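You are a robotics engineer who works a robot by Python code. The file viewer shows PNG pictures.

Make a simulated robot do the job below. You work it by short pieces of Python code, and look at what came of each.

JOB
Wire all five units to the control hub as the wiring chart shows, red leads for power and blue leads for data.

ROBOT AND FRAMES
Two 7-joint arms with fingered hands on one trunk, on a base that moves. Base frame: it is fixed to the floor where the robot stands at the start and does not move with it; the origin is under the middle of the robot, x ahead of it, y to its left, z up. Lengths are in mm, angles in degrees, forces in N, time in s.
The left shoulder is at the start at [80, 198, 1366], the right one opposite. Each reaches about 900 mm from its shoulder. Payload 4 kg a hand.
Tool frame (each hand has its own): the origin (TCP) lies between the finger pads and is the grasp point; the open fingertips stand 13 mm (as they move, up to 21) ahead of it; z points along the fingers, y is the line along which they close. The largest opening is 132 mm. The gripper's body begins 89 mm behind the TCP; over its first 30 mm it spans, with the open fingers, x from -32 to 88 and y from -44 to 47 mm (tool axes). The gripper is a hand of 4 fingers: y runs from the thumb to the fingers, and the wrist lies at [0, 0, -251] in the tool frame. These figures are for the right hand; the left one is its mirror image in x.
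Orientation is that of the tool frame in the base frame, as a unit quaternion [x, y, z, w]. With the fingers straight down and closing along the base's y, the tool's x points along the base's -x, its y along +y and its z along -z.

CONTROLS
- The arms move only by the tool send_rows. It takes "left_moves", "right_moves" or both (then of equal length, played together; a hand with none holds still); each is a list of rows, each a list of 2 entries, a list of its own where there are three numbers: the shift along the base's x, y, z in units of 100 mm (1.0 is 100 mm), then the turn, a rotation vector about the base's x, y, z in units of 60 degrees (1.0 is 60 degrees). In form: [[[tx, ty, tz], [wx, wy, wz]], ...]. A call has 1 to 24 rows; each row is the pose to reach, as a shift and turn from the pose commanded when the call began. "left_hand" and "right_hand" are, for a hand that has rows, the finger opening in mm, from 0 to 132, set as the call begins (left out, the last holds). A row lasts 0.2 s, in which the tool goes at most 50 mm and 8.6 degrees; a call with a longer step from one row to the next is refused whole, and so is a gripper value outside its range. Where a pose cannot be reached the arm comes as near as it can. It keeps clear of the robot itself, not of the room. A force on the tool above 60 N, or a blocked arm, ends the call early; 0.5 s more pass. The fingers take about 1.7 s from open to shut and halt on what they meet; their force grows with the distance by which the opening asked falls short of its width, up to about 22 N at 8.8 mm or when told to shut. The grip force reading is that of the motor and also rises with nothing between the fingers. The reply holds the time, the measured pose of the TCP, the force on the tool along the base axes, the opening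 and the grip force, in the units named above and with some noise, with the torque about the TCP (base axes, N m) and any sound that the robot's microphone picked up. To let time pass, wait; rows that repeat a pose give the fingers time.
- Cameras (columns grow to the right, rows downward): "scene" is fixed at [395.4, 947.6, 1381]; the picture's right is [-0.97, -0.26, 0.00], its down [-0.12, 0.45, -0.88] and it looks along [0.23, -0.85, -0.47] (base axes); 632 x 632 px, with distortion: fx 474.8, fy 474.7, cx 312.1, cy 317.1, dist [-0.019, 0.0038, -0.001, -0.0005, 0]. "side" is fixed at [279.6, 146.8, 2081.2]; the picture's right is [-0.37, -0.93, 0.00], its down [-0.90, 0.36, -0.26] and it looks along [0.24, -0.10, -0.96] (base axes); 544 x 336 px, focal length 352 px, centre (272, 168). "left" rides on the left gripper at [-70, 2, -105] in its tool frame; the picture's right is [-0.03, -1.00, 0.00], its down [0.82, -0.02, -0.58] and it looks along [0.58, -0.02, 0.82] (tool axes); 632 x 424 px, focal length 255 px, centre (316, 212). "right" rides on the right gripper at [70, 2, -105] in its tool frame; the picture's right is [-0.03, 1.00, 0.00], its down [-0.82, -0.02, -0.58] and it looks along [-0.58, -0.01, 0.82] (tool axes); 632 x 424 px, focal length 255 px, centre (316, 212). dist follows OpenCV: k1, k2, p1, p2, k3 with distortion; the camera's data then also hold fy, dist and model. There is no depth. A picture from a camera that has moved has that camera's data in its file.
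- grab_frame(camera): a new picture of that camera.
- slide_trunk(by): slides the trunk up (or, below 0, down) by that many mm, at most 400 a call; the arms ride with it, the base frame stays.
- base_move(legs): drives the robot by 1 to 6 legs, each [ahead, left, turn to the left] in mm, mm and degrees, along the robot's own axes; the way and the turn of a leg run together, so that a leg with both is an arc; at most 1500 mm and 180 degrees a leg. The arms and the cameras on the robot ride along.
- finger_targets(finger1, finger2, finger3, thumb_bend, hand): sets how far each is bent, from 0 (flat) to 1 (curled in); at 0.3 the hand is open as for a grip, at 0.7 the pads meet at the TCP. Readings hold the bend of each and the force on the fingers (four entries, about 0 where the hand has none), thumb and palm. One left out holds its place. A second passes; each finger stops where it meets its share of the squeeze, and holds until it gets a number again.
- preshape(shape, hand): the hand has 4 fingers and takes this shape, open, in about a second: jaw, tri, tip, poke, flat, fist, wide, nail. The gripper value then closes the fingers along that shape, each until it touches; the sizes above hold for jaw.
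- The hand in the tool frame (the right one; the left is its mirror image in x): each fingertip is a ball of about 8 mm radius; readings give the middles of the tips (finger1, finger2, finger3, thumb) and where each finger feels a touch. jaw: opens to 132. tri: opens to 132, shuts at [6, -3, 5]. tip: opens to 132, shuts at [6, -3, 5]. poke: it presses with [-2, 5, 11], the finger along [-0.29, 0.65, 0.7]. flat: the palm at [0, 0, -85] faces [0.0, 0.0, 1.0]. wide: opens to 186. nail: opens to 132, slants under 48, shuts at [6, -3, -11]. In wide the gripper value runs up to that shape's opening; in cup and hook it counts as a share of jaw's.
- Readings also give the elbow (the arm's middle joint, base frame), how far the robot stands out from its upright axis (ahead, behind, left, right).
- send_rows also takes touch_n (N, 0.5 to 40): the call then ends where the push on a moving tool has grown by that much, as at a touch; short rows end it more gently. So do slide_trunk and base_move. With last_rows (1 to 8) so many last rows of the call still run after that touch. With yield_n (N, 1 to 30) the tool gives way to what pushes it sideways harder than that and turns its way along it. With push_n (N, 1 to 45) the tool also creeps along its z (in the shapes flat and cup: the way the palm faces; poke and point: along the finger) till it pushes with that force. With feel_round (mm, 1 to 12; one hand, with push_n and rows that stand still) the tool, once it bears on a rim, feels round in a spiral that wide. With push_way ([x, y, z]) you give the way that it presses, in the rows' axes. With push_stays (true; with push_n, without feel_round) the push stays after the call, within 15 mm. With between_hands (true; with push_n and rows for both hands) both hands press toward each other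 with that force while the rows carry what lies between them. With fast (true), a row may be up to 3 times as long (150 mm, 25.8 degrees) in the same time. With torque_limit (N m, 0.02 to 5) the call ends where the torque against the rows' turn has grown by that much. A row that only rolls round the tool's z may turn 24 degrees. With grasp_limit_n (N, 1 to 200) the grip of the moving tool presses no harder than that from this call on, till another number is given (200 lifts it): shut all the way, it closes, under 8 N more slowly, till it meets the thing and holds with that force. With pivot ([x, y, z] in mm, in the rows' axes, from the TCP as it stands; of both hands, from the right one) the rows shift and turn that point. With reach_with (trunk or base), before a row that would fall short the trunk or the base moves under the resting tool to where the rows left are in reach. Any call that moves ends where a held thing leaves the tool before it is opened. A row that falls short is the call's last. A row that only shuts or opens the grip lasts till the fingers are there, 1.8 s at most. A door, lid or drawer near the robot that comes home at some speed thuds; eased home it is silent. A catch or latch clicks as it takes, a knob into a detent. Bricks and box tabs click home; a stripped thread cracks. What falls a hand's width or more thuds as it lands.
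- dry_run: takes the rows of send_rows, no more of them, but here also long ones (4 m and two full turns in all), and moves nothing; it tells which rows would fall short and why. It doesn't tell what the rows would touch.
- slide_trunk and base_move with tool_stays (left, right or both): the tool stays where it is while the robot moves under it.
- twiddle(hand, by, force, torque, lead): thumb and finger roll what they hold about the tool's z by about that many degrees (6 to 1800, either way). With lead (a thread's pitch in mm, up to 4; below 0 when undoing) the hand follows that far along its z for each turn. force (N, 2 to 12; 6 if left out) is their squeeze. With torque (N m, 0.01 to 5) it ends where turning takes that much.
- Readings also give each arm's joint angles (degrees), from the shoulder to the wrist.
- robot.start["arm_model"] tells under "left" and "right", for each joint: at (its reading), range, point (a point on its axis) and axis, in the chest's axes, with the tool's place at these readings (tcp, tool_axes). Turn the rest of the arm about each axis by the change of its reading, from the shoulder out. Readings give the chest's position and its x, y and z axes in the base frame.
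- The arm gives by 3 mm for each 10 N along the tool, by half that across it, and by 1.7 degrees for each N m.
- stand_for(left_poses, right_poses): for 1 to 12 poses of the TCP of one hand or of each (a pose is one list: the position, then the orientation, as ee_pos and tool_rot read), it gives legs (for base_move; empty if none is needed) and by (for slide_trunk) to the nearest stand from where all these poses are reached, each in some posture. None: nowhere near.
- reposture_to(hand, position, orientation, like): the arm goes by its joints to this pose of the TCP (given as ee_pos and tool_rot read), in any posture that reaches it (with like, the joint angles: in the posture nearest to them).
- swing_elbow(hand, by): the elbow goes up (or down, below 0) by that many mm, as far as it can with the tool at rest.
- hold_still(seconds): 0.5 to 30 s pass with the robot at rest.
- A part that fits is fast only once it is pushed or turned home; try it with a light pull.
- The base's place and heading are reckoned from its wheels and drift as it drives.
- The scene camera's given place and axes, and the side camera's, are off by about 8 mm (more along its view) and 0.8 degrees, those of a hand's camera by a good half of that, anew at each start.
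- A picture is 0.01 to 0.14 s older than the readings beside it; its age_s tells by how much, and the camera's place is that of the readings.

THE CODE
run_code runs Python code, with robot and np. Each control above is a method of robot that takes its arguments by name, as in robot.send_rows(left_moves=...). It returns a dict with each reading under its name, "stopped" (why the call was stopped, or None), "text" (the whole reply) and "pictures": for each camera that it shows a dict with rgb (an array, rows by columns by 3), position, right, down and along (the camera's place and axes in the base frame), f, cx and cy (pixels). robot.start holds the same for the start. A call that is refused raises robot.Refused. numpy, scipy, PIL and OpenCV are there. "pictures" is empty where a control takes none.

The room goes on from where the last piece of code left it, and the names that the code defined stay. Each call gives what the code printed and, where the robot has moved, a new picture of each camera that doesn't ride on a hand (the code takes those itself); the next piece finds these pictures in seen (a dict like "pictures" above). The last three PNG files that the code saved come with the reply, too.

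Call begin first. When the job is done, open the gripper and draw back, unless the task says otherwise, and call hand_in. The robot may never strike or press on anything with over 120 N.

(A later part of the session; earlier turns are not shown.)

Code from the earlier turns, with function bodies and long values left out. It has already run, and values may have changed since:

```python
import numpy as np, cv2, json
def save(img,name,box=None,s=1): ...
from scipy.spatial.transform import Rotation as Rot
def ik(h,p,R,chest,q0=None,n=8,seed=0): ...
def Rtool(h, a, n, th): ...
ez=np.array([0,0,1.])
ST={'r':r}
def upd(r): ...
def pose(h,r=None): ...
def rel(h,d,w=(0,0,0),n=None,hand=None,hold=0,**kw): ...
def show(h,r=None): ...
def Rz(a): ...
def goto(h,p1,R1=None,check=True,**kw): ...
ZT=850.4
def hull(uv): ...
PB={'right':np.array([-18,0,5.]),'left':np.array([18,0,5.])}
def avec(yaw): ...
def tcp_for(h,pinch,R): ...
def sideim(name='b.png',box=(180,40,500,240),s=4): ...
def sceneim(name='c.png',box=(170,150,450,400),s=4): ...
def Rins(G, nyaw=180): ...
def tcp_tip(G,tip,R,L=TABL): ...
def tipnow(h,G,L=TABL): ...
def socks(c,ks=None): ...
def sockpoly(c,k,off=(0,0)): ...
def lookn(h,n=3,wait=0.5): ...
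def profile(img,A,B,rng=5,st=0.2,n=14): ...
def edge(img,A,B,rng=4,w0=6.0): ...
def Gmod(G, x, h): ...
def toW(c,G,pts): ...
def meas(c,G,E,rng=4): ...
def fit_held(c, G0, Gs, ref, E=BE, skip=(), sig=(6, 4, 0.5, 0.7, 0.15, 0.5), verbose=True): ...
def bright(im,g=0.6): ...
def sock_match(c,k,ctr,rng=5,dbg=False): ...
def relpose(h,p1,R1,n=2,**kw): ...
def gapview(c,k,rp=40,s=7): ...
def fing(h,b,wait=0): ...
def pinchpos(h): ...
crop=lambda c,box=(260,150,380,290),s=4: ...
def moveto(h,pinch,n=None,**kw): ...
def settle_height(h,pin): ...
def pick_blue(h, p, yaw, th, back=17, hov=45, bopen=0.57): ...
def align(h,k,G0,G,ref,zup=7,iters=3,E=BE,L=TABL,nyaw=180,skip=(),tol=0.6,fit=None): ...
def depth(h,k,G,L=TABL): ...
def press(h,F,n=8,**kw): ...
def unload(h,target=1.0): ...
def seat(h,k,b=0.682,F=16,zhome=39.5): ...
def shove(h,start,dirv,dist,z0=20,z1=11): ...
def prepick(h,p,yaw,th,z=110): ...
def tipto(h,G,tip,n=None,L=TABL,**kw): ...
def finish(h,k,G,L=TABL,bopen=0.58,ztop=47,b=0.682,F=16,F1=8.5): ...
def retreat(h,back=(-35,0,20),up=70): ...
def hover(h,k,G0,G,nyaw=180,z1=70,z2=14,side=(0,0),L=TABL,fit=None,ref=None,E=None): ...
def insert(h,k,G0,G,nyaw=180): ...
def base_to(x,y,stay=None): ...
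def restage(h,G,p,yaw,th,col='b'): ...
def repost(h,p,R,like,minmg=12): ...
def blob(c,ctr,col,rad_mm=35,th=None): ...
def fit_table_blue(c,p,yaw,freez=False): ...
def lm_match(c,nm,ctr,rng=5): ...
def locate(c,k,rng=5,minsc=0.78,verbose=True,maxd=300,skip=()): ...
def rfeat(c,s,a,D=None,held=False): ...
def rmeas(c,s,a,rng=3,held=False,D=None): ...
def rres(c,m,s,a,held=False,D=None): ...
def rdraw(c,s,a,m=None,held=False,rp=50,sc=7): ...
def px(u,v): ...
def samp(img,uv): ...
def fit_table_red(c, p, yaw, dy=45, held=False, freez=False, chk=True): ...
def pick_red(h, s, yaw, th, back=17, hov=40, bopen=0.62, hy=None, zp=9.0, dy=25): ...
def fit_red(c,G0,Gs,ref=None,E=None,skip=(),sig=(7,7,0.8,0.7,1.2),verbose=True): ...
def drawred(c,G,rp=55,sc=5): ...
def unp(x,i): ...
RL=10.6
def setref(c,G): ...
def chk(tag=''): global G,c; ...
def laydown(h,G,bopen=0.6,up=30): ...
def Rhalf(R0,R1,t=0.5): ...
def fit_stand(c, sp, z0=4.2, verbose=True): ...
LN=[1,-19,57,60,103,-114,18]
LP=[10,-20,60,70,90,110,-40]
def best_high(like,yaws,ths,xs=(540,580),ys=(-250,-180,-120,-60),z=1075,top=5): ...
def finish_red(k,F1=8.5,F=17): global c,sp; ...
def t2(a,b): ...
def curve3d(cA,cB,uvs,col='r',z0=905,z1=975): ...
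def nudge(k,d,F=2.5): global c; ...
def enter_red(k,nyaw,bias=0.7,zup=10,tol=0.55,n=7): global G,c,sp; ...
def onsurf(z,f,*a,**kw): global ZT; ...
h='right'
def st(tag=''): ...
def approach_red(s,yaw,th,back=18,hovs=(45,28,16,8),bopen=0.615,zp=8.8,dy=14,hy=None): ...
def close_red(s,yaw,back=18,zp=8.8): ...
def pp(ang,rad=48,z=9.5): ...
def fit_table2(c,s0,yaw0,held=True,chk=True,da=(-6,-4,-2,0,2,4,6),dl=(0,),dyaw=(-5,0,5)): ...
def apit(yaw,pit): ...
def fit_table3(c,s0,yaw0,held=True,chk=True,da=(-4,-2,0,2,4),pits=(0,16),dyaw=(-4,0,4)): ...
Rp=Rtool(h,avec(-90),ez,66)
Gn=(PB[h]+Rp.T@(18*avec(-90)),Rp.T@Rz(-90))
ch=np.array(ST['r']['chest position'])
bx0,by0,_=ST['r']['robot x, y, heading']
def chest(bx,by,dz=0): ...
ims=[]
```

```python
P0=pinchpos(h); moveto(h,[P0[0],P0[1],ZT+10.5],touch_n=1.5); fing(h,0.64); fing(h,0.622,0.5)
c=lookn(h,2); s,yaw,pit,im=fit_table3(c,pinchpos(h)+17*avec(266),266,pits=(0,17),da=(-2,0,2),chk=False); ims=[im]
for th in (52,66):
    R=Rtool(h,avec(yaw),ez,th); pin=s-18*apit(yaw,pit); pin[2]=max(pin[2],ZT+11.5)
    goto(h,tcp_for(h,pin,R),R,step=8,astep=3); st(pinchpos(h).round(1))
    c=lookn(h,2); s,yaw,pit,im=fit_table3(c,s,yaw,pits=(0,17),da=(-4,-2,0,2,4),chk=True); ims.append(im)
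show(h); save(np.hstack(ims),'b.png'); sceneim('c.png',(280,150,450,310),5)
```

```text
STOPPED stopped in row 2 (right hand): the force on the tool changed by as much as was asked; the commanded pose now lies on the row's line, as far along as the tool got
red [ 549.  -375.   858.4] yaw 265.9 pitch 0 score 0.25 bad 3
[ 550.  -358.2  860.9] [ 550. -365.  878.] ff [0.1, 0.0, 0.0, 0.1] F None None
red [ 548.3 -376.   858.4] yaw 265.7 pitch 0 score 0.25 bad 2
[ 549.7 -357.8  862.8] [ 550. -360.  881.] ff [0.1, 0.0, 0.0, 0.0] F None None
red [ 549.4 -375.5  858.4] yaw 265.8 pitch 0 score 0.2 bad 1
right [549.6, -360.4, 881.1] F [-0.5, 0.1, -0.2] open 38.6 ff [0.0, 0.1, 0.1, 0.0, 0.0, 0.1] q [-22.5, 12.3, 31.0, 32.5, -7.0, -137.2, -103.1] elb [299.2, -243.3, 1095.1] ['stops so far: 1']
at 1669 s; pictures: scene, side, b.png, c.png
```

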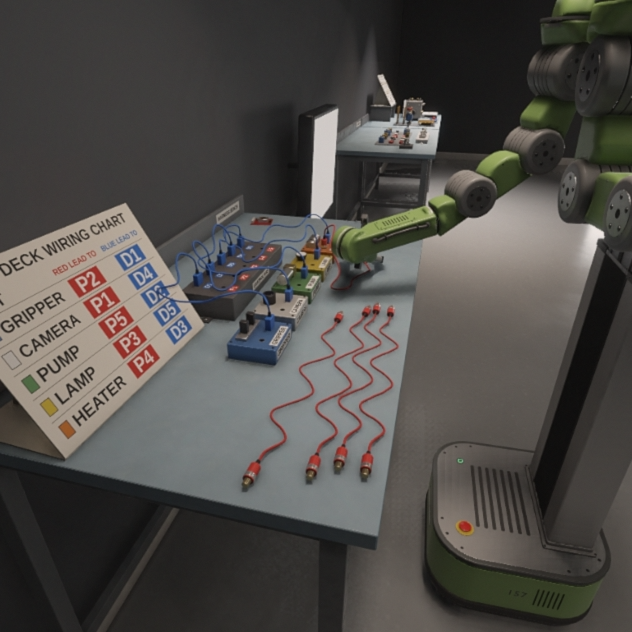

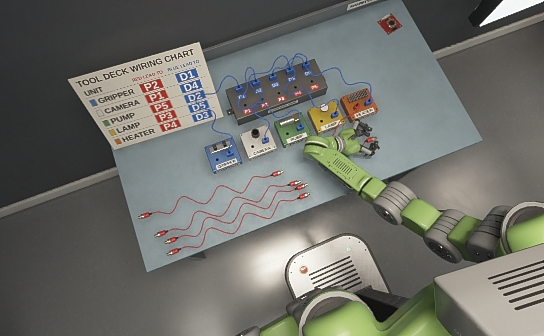

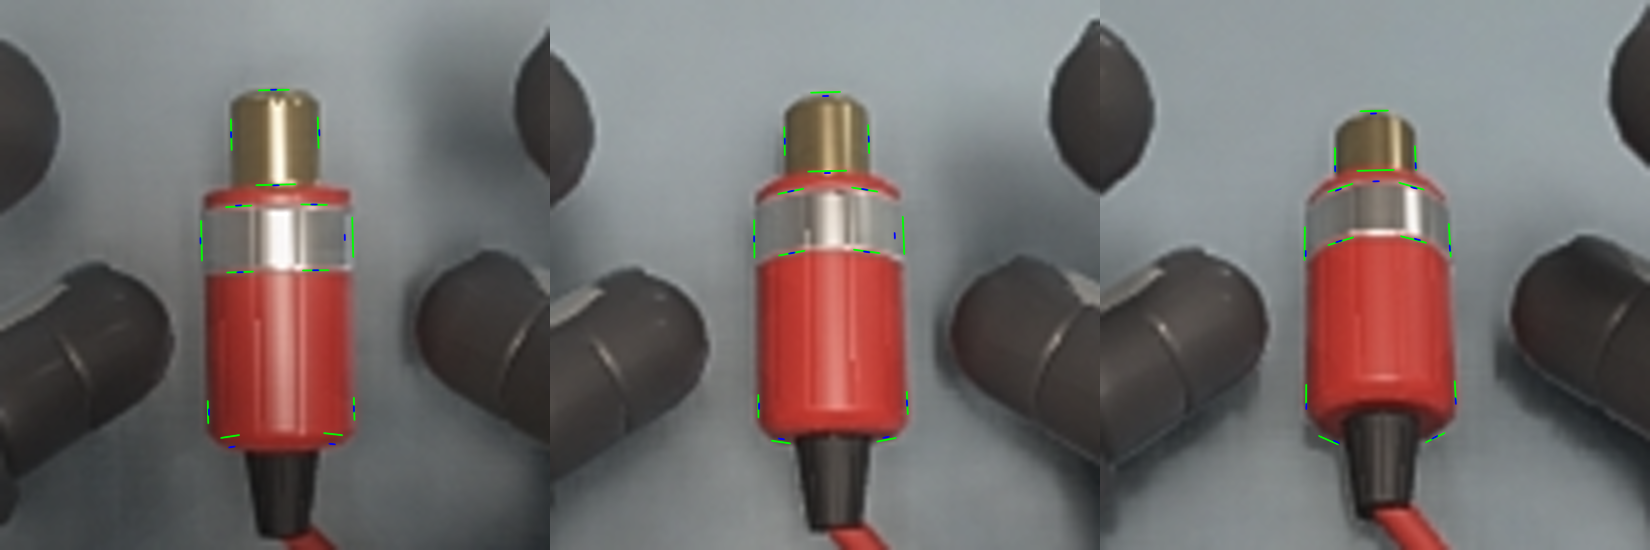

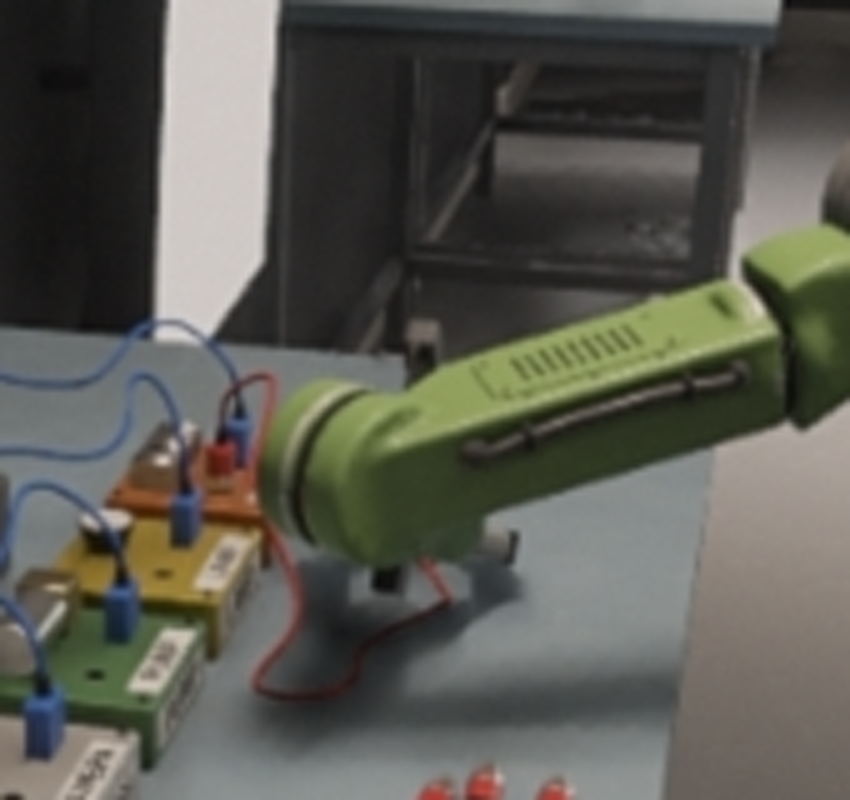

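```python
def close_red(s,yaw,back=18,zp=8.8):
    a=avec(yaw); pin=s-back*a; pin[2]=ZT+zp; settle_height(h,pin)
    c=lookn(h,2); s,yaw,pit,im0=fit_table3(c,s,yaw,pits=(0,),da=(-2,0,2),dyaw=(-2,2))
    a=avec(yaw); pin=s-back*a; pin[2]=ZT+zp; e=pinchpos(h)-pin; print('pinch err',e)
    if np.linalg.norm(e[:2])>1.8:
        settle_height(h,pin); c=lookn(h,2); s,yaw,pit,im0=fit_table3(c,s,yaw,pits=(0,),da=(-2,0,2),dyaw=(-2,2))
    for b in (0.655,0.85): r=fing(h,b)
    c=lookn(h,2); r=ST['r']; print('grip',r[h+'_finger forces'][1:3],r[h+'_fingertips'][1:3],r[h+'_mean force'])
    s,yaw,pit,im=fit_table3(c,s,yaw,pits=(0,),da=(-2,0,2),dyaw=(-4,0,4),chk=False); p_,R=pose(h); G=(R.T@(s-p_),R.T@Rz(yaw))
    tp=np.array(r[h+'_fingertips'][1:3]); print('pinch in plug frame',G[1].T@(tp.mean(0)-G[0]))
    return G,c,np.hstack([im0,im])
G0,c0,im=close_red(s,yaw); G=G0; save(im,'b.png')
rel(h,[0,0,12],n=3); i1=chk(); rel(h,[0,0,25],n=3); i2=chk(); save(np.hstack([i1,i2]),'a.png')
```

```text
pinch height 9.4 ff [0.0, 0.0] off xy [-0.33 -0.86]
red [ 548.5 -376.5  858.4] yaw 265.8 pitch 0 score 0.21 bad 0
pinch err [0.59 0.23 0.71]
grip [6.8, 6.8] [[-17.7, 13.6, 3.6], [-18.1, -14.4, 3.3]] [-0.13, -0.04, -0.19]
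red [ 548.7 -375.6  858.4] yaw 265.8 pitch 0 score 0.27 bad 2
pinch in plug frame [-18.75   0.86   2.12]
held: pitch,yaw,ax,lat,nrm [-2.3  -0.27  0.09  0.13 -0.1 ] res [-0.   0.2 -0.4  0.1 -1.7  1.9  0.1 -0.7  0.2  0.   0.1 -0.1  0.2  0. ]
     [ 551. -357.  871.] [[-17.7, 13.6, 3.6], [-18.1, -14.4, 3.3]] [6.8, 6.7] [-0.42, -0.41, -0.06]
held: pitch,yaw,ax,lat,nrm [-2.55 -0.05 -0.37  0.02  0.54] res [-0.   0.2 -0.3  0.2  0.1  0.4  0.1 -0.8  0.1 -0.  -0.3 -0.1  0.2 -0.2]
     [ 550. -356.  896.] [[-17.7, 13.6, 3.6], [-18.1, -14.4, 3.3]] [6.9, 6.8] [0.02, 0.34, -0.13]
at 1676 s; pictures: scene, side, b.png, a.png
```

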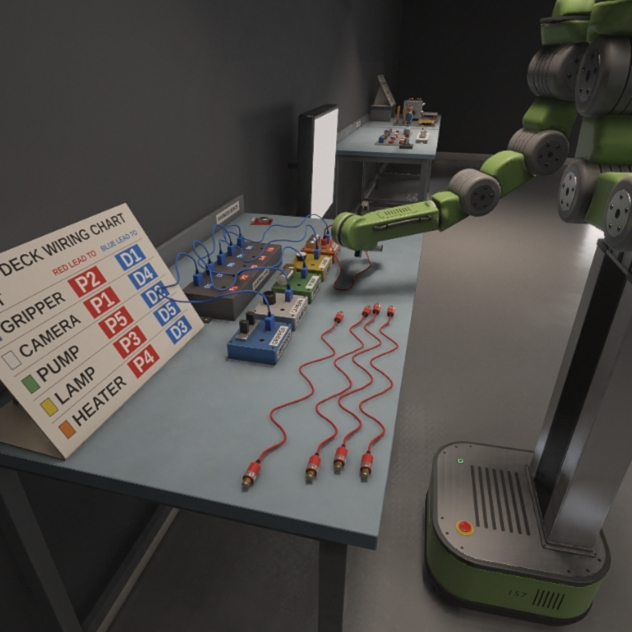

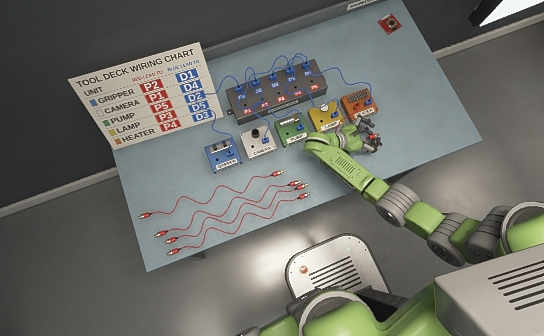

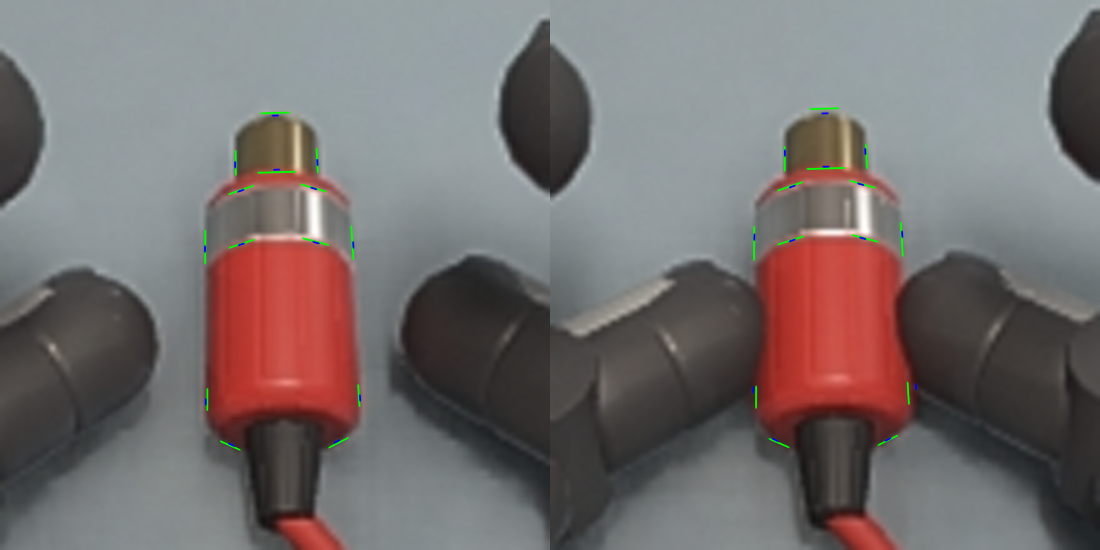

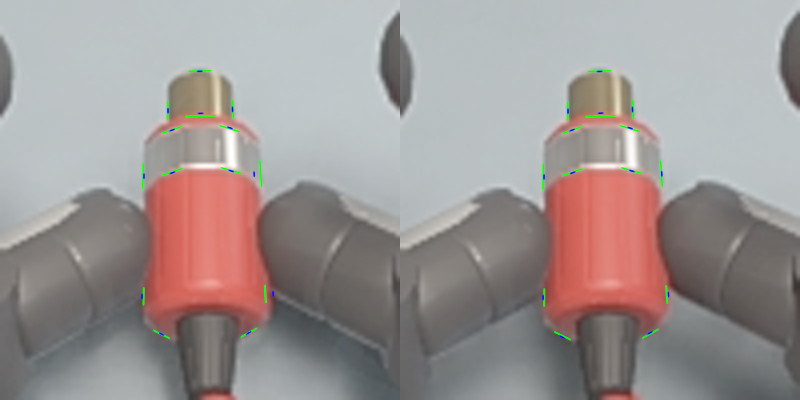

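```python
P0=pinchpos(h); moveto(h,[P0[0],P0[1],ZT+13]); r=moveto(h,[P0[0],P0[1],ZT+8.5],touch_n=1.5); print(pinchpos(h)-[0,0,ZT]); fing(h,0.66); fing(h,0.63,0.5)
r=rel(h,[0,0,-4],n=8,touch_n=1.2); r=upd(robot.hold_still(seconds=0.5)); print(pinchpos(h)-[0,0,ZT],r[h+'_finger forces'],r[h+'_mean force'],r[h+'_fingertips'][1:3])
c=lookn(h,2); s,yaw,pit,im0=fit_table3(c,pinchpos(h)+18*avec(266),266,pits=(0,),da=(-2,0,2),dyaw=(-2,2),chk=False); print(pinchpos(h)-(s-18*avec(yaw))); save(im0,'a.png')
```

```text
[ 550.15 -357.16    8.11]
STOPPED stopped in row 6 (right hand): the force on the tool changed by as much as was asked; the commanded pose now lies on the row's line, as far along as the tool got
[ 550.93 -356.78    7.9 ] [0.0, 1.0, 0.4, 0.1, 0.0, 0.1] [0.01, 0.26, 1.89] [[-17.6, 20.7, 5.2], [-17.8, -19.6, 5.1]]
red [ 547.2 -373.1  858.4] yaw 266.0 pitch 0 score 0.22 bad 0
[ 0.91 -0.18  0.41]
at 1683 s; pictures: scene, side, a.png
```

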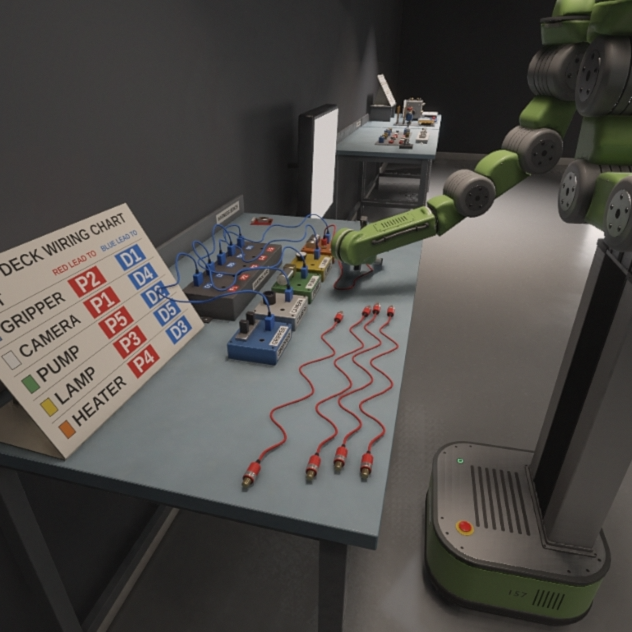

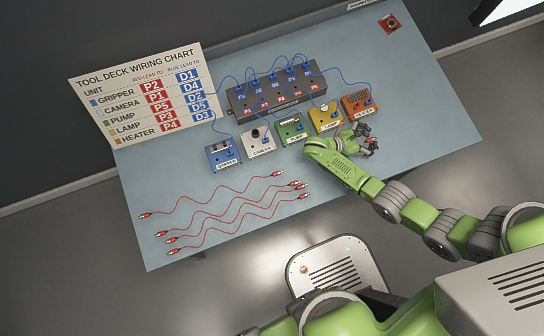

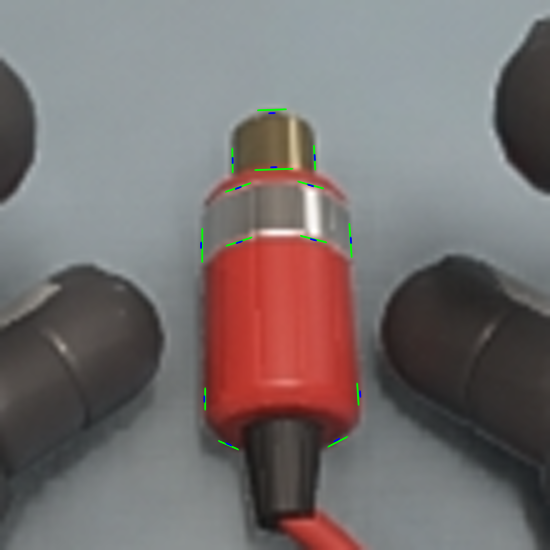

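```python
def grip_here(s,yaw):
    global G,G0,c,c0
    for b in (0.655,0.85): r=fing(h,b)
    c=lookn(h,2); r=ST['r']; print('grip',r[h+'_finger forces'][1:3],r[h+'_fingertips'][1:3],r[h+'_mean force'])
    s,yaw,pit,im=fit_table3(c,s,yaw,pits=(0,),da=(-2,0,2),dyaw=(-4,0,4),chk=False); p_,R=pose(h); G0=G=(R.T@(s-p_),R.T@Rz(yaw)); c0=c
    tp=np.array(r[h+'_fingertips'][1:3]); print('pinch in plug frame',G[1].T@(tp.mean(0)-G[0])); return im
im=grip_here(s,yaw)
rel(h,[0,0,12],n=3); i1=chk(); rel(h,[0,0,25],n=3); i2=chk(); save(np.hstack([cv2.resize(im,(400,400)),i1,i2]),'a.png')
```

```text
grip [7.4, 10.0] [[-18.1, 9.2, 4.2], [-18.0, -17.8, 5.8]] [0.92, -0.42, 2.24]
red [ 548.4 -370.8  858.4] yaw 271.4 pitch 0 score 0.44 bad 7
pinch in plug frame [-13.94   6.74   0.28]
held: pitch,yaw,ax,lat,nrm [-0. -0.  0.  0.  0.] res [-0.1  0.5  0.   0.2 -0.  -0.1  0.  -1.2 -2.2 -1.1  1.5 -0.2 -0.8  0. ]
     [ 550. -356.  871.] [[-18.1, 9.2, 4.2], [-18.0, -17.8, 5.8]] [7.7, 7.8] [-0.16, 0.0, 0.12]
held: pitch,yaw,ax,lat,nrm [-9.03 -5.74  0.67  0.6   0.98] res [-1.4 -0.   0.1  0.1 -0.   0.1 -0.1  0.3 -0.1 -0.9  0.2 -0.1 -0.8  0.2]
     [ 550. -357.  895.] [[-18.1, 9.2, 4.2], [-18.0, -17.8, 5.8]] [7.7, 7.7] [-0.11, -0.14, 0.17]
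at 1689 s; pictures: scene, side, a.png
```

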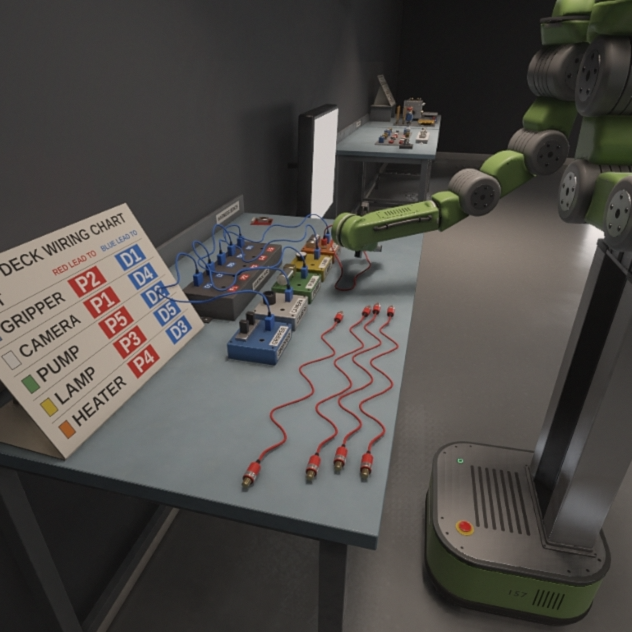

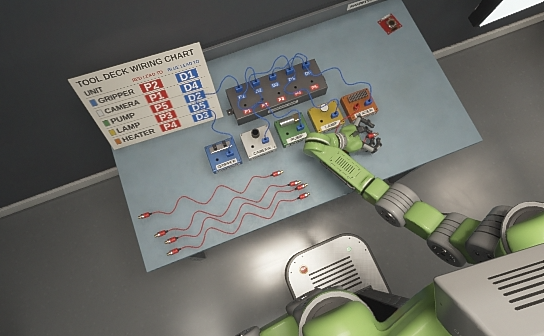

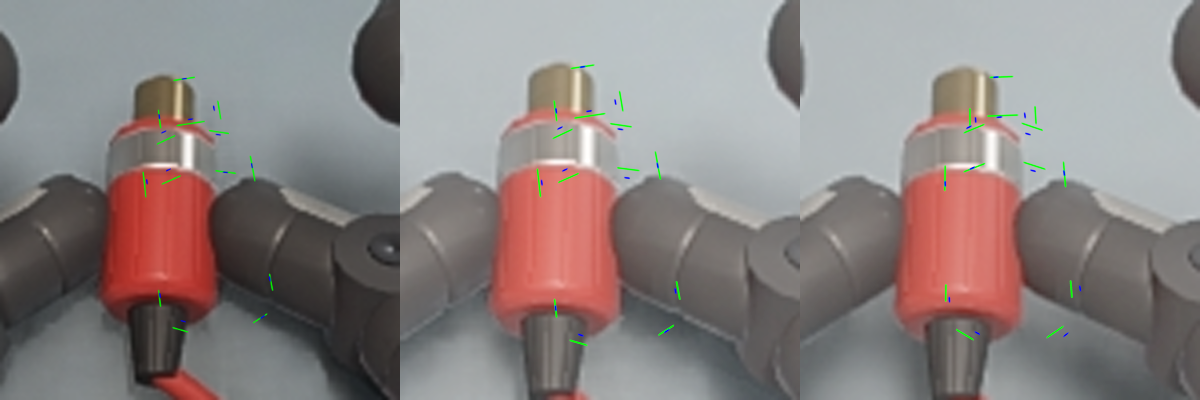

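```python
# tool pose at the time of c0
def refit_grip(c0,yaw,back=18):
    global G,G0
    tp=np.array(ST['r'][h+'_fingertips'][1:3]).mean(0); s0=c0['tp']+c0['tR']@tp+back*avec(yaw)
    s,yaw,pit,im=fit_table3(c0,s0,yaw,pits=(0,),da=(-3,-1,1,3),dyaw=(-6,-2,2,6),chk=False); G0=G=(c0['tR'].T@(s-c0['tp']),c0['tR'].T@Rz(yaw))
    print('pinch in plug frame',G[1].T@(tp-G[0])); return im
im=refit_grip(c0,266); i2=chk(); save(np.hstack([cv2.resize(im,(400,400)),i2]),'a.png',s=1.5)
```

```text
red [ 553.3 -372.3  858.4] yaw 263.1 pitch 0 score 0.3 bad 2
pinch in plug frame [-15.67  -0.41   0.28]
held: pitch,yaw,ax,lat,nrm [-1.57  0.62 -0.14 -0.25  0.05] res [-0.1 -0.4 -0.2  0.1  0.3  0.5  0.1 -0.5  0.2 -0.   0.1 -0.2  0.1 -0.1]
     [ 550. -357.  895.] [[-18.1, 9.2, 4.2], [-18.0, -17.8, 5.8]] [7.7, 7.7] [-0.03, 0.38, -0.09]
at 1690 s; pictures: scene, side, a.png
```

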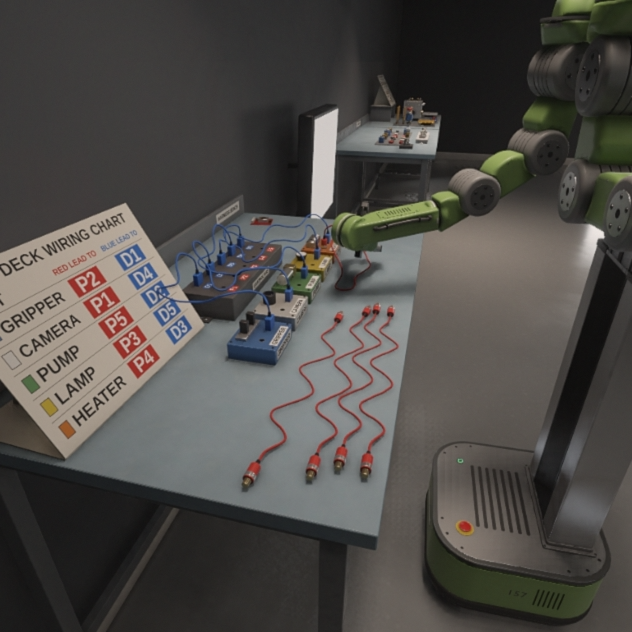

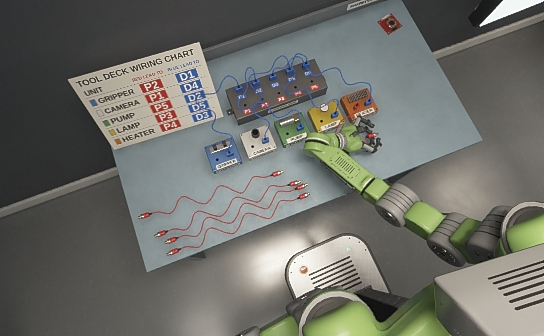

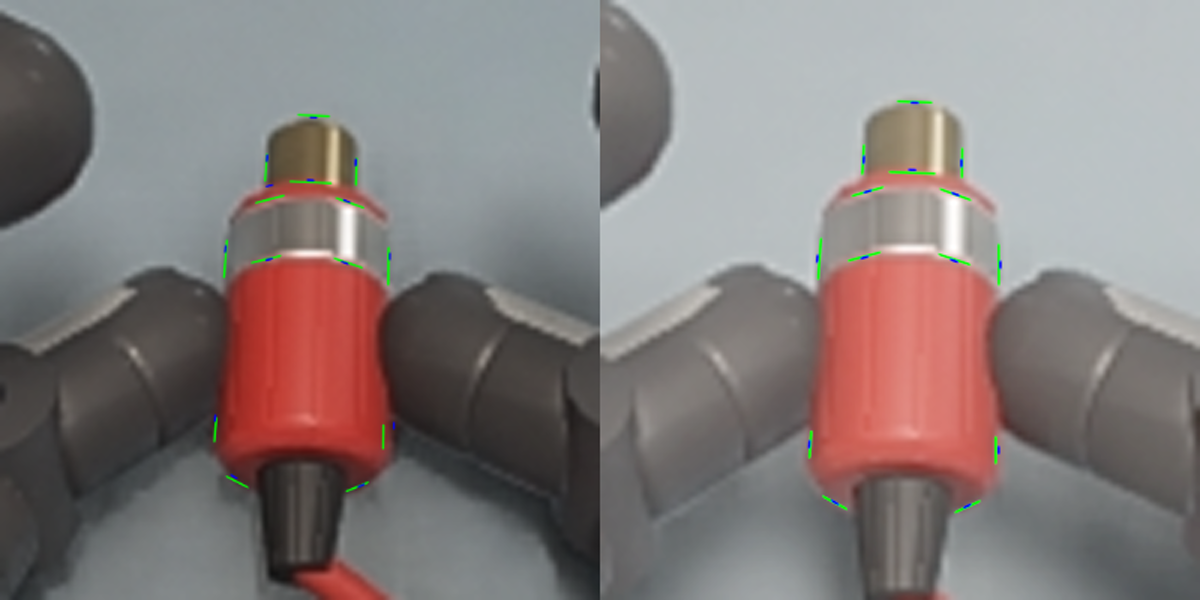

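```python
def gtip(tip,R,**kw):
    r=goto(h,tcp_tip(G,np.array(tip,float),R,RL),R,**kw); r=ST['r']; print('tip',tipnow(h,G,RL).round(1),'ff',r[h+'_finger forces'][:4],'F',r[h+'_wrist_force'],r['stopped']); return r
Rn=Rins(G,170); R0=pose(h)[1]; dR=Rot.from_matrix(Rn@R0.T).as_rotvec(); print(np.degrees(dR))
Rm=Rot.from_rotvec(dR*0.5).as_matrix()@R0
gtip([555,-300,920],Rm,step=15,astep=5); i1=chk()
gtip([590,-215,960],Rn,step=15,astep=5); i2=chk(); show(h)
save(bright(c['rgb']),'a.png',s=1.5); sceneim('c.png',(250,130,430,310),5); sideim()
```

```text
[ 57.99 -77.78 -72.87]
tip [ 554.8 -300.7  919.5] ff [0.0, 7.7, 7.8, 0.0] F [-0.3, -0.1, -0.3] None
held: pitch,yaw,ax,lat,nrm [-0.44 -0.42  0.09 -0.41 -0.62] res [-0.2  1.8 -0.1  1.  -0.   0.3  0.1 -0.6  0.5 -0.1 -0.1 -0.2  0.1 -0.2]
     [ 563. -282.  936.] [[-18.1, 9.2, 4.2], [-18.0, -17.8, 5.8]] [7.8, 7.7] [-0.14, 0.36, -0.07]
tip [ 588.6 -213.9  960.8] ff [0.0, 7.7, 7.6, 0.1] F [-0.1, -1.1, 0.2] None
held: pitch,yaw,ax,lat,nrm [-0.6   0.22 -0.5  -0.34  0.7 ] res [-0.1 -0.3  0.   0.1  0.4  0.1  0.1 -0.   0.9 -0.3 -0.4 -0.8  0.3 -0.3]
     [ 589. -210.  987.] [[-18.1, 9.2, 4.2], [-18.0, -17.8, 5.8]] [7.5, 7.6] [0.01, 0.1, 0.05]
right [570.5, -206.9, 984.5] F [0.2, 0.6, -0.2] open 38.5 ff [0.0, 7.5, 7.6, 0.0, 0.0, 0.1] q [-20.3, -28.8, 77.0, 63.7, 25.0, -114.3, -25.3] elb [199.0, -286.2, 1137.0] ['stops so far: 1']
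at 1697 s; pictures: scene, side, a.png, c.png, b.png
```

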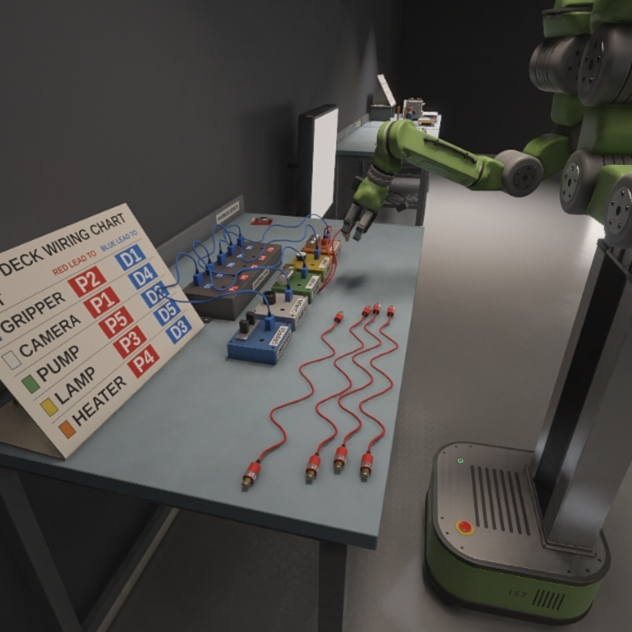

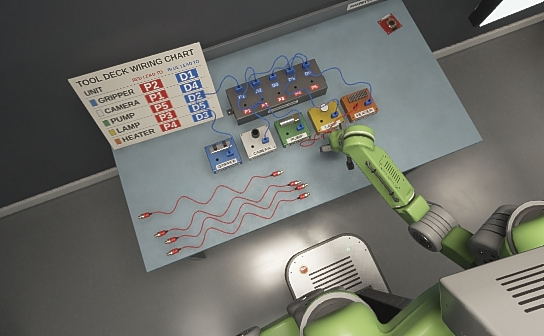

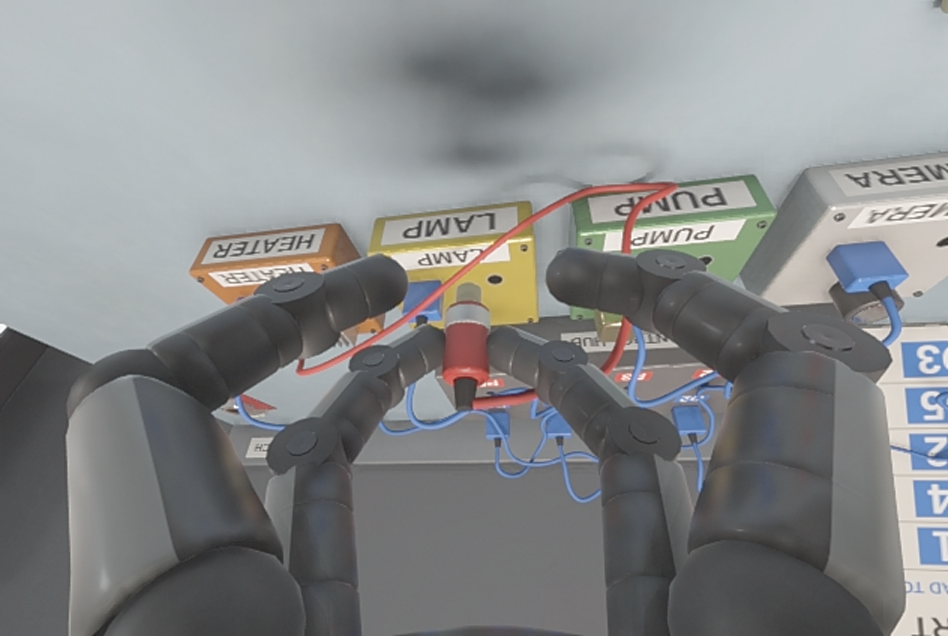

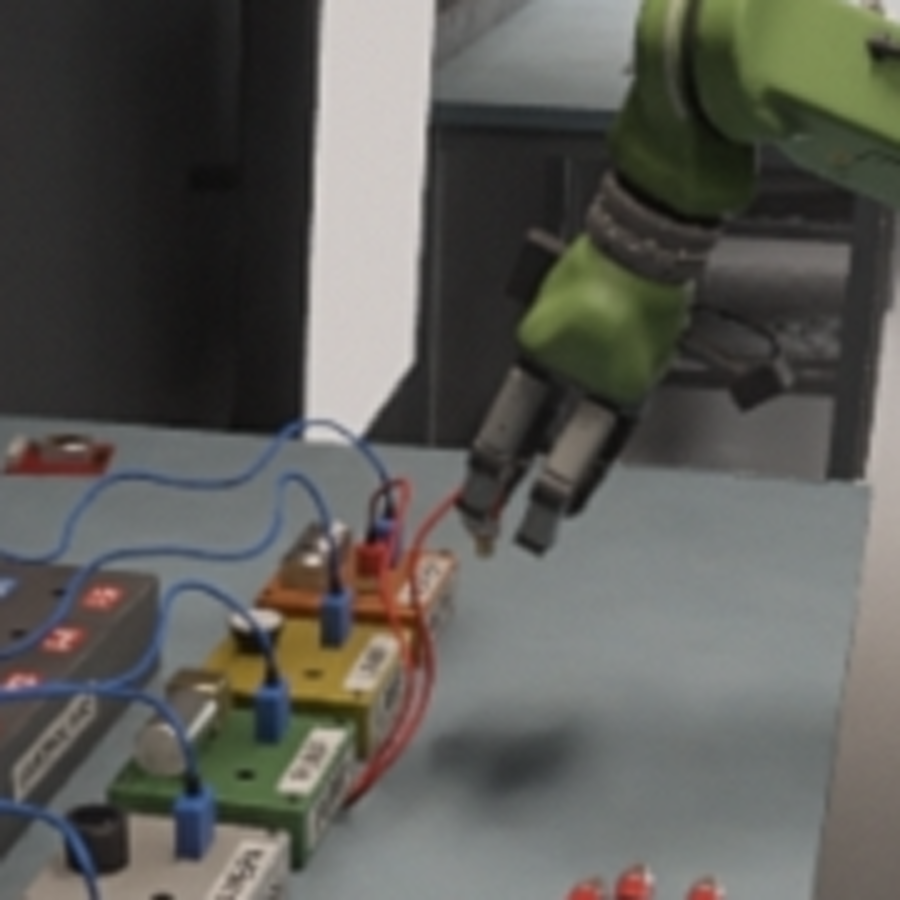

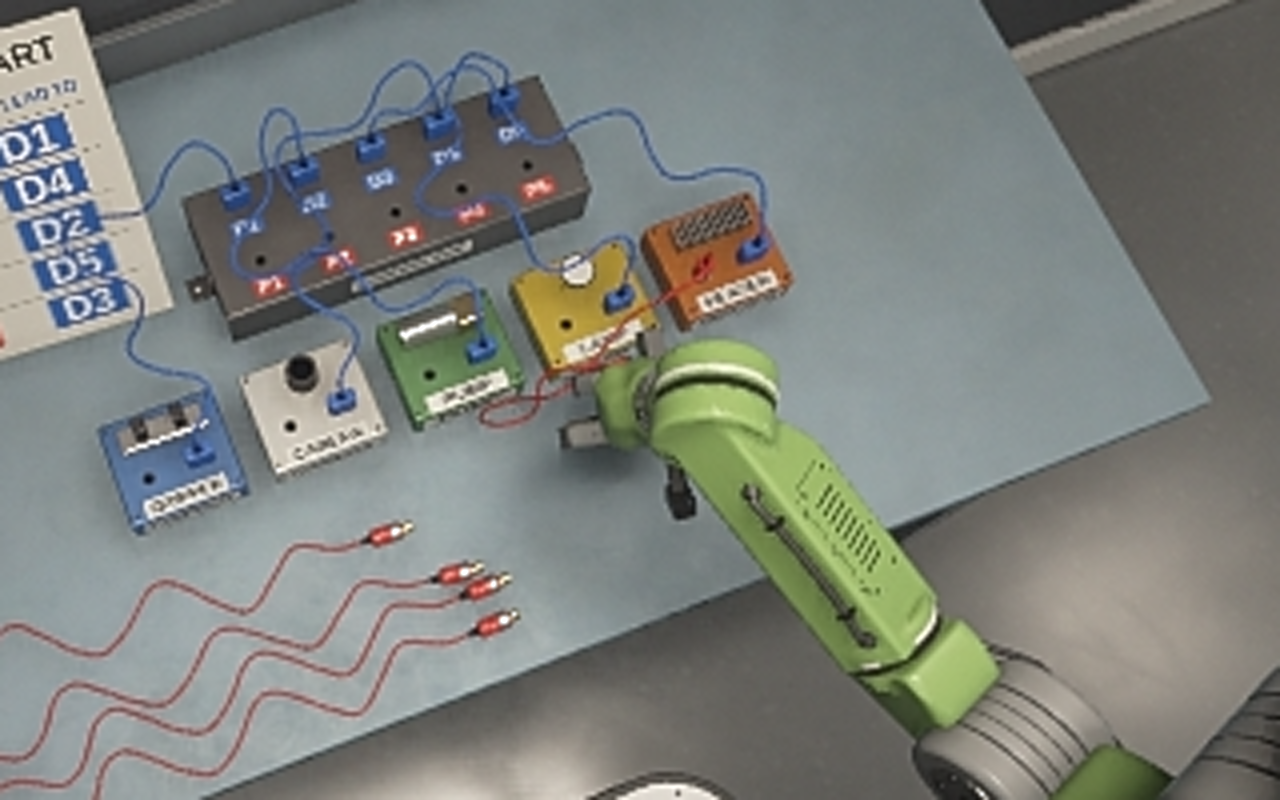

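```python
gtip([620,-225,1040],Rn,step=15,touch_n=3); sceneim('c.png',(220,110,420,310),4)
base_to(180,-112); r=ST['r']; print(tipnow(h,G,RL),r[h+'_finger forces']); i2=chk(); show(h)
save(bright(c['rgb']),'a.png',s=1.5); sceneim('b.png',(220,110,420,310),4)
```

```text
tip [ 619.3 -225.9 1039.8] ff [0.0, 7.6, 7.7, 0.0] F [-0.8, 1.1, -0.5] None
base [176.8, -114.4, 0.1] None ['stops so far: 1']
[ 743.15 -222.09 1040.58] [0.0, 7.6, 7.7, 0.1, 0.0, 0.1]
held: pitch,yaw,ax,lat,nrm [ 1.23  0.02 -0.86 -0.38  1.07] res [ 0.  -0.3  0.1 -0.3 -0.  -0.   0.1 -0.1  0.2 -0.3 -0.4 -0.   0.4 -0.1]
     [ 745. -218. 1066.] [[-18.1, 9.2, 4.2], [-18.0, -17.8, 5.8]] [7.6, 7.6] [0.47, -0.18, -0.43]
right [726.8, -215.2, 1063.6] F [-0.4, 0.1, -0.2] open 38.5 ff [0.0, 7.6, 7.6, 0.0, 0.0, 0.0] q [-17.2, -19.6, 84.8, 55.2, 32.4, -126.2, -22.6] elb [361.6, -276.6, 1172.5] ['stops so far: 1']
at 1704 s; pictures: scene, side, c.png, a.png, b.png
```

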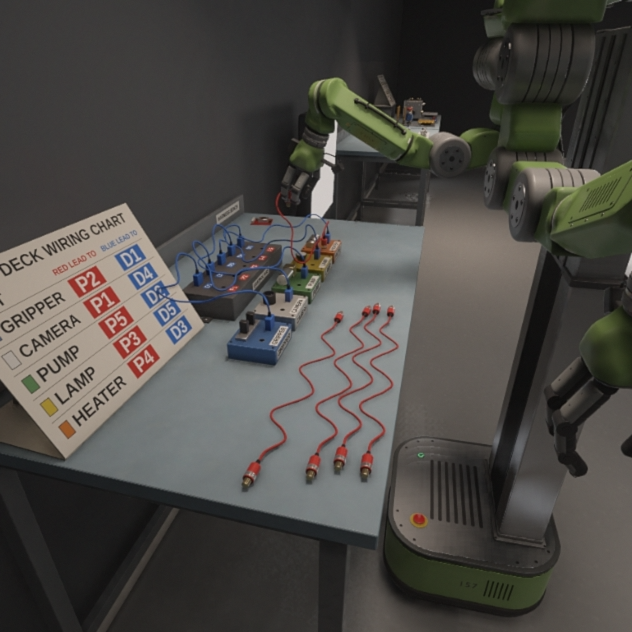

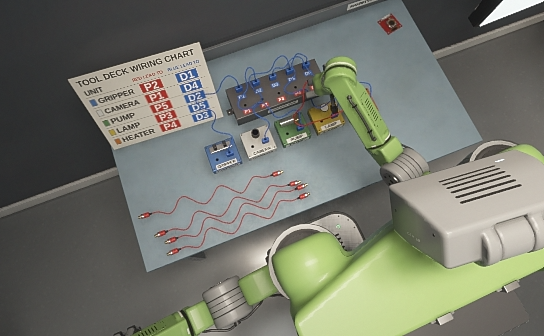

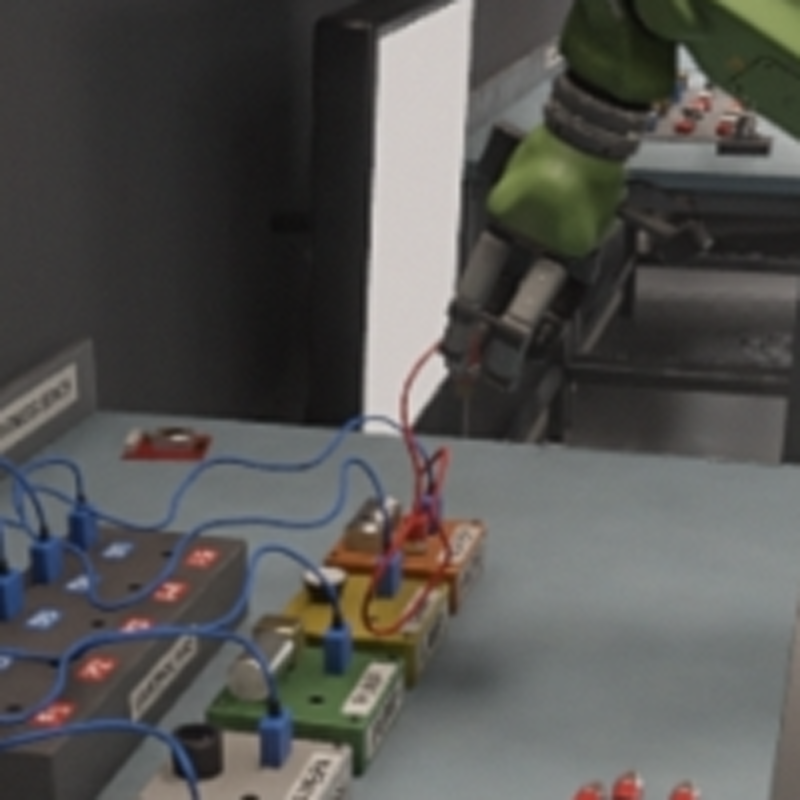

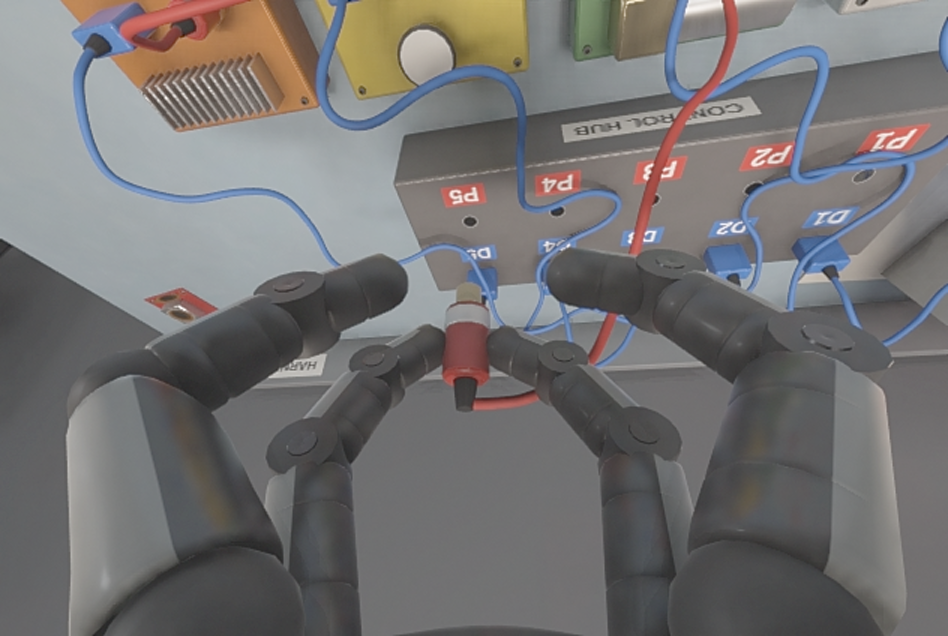

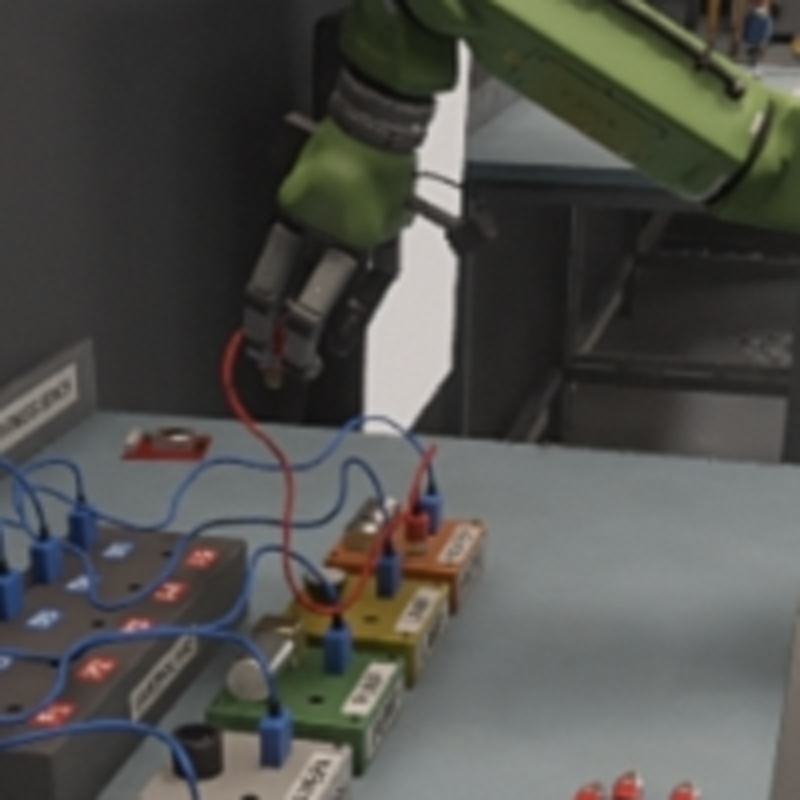

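```python
sideim('a.png',(260,60,400,160),8)
gtip([760,-290,1075],Rn,step=15,touch_n=3); c=lookn(h,1); sceneim('c.png',(220,110,420,310),4); sideim('b.png',(260,60,400,160),8)
```

```text
tip [ 758.8 -291.3 1074.4] ff [0.0, 7.7, 7.6, 0.0] F [-1.1, -0.3, 0.2] None
at 1708 s; pictures: scene, side, a.png, c.png, b.png
```

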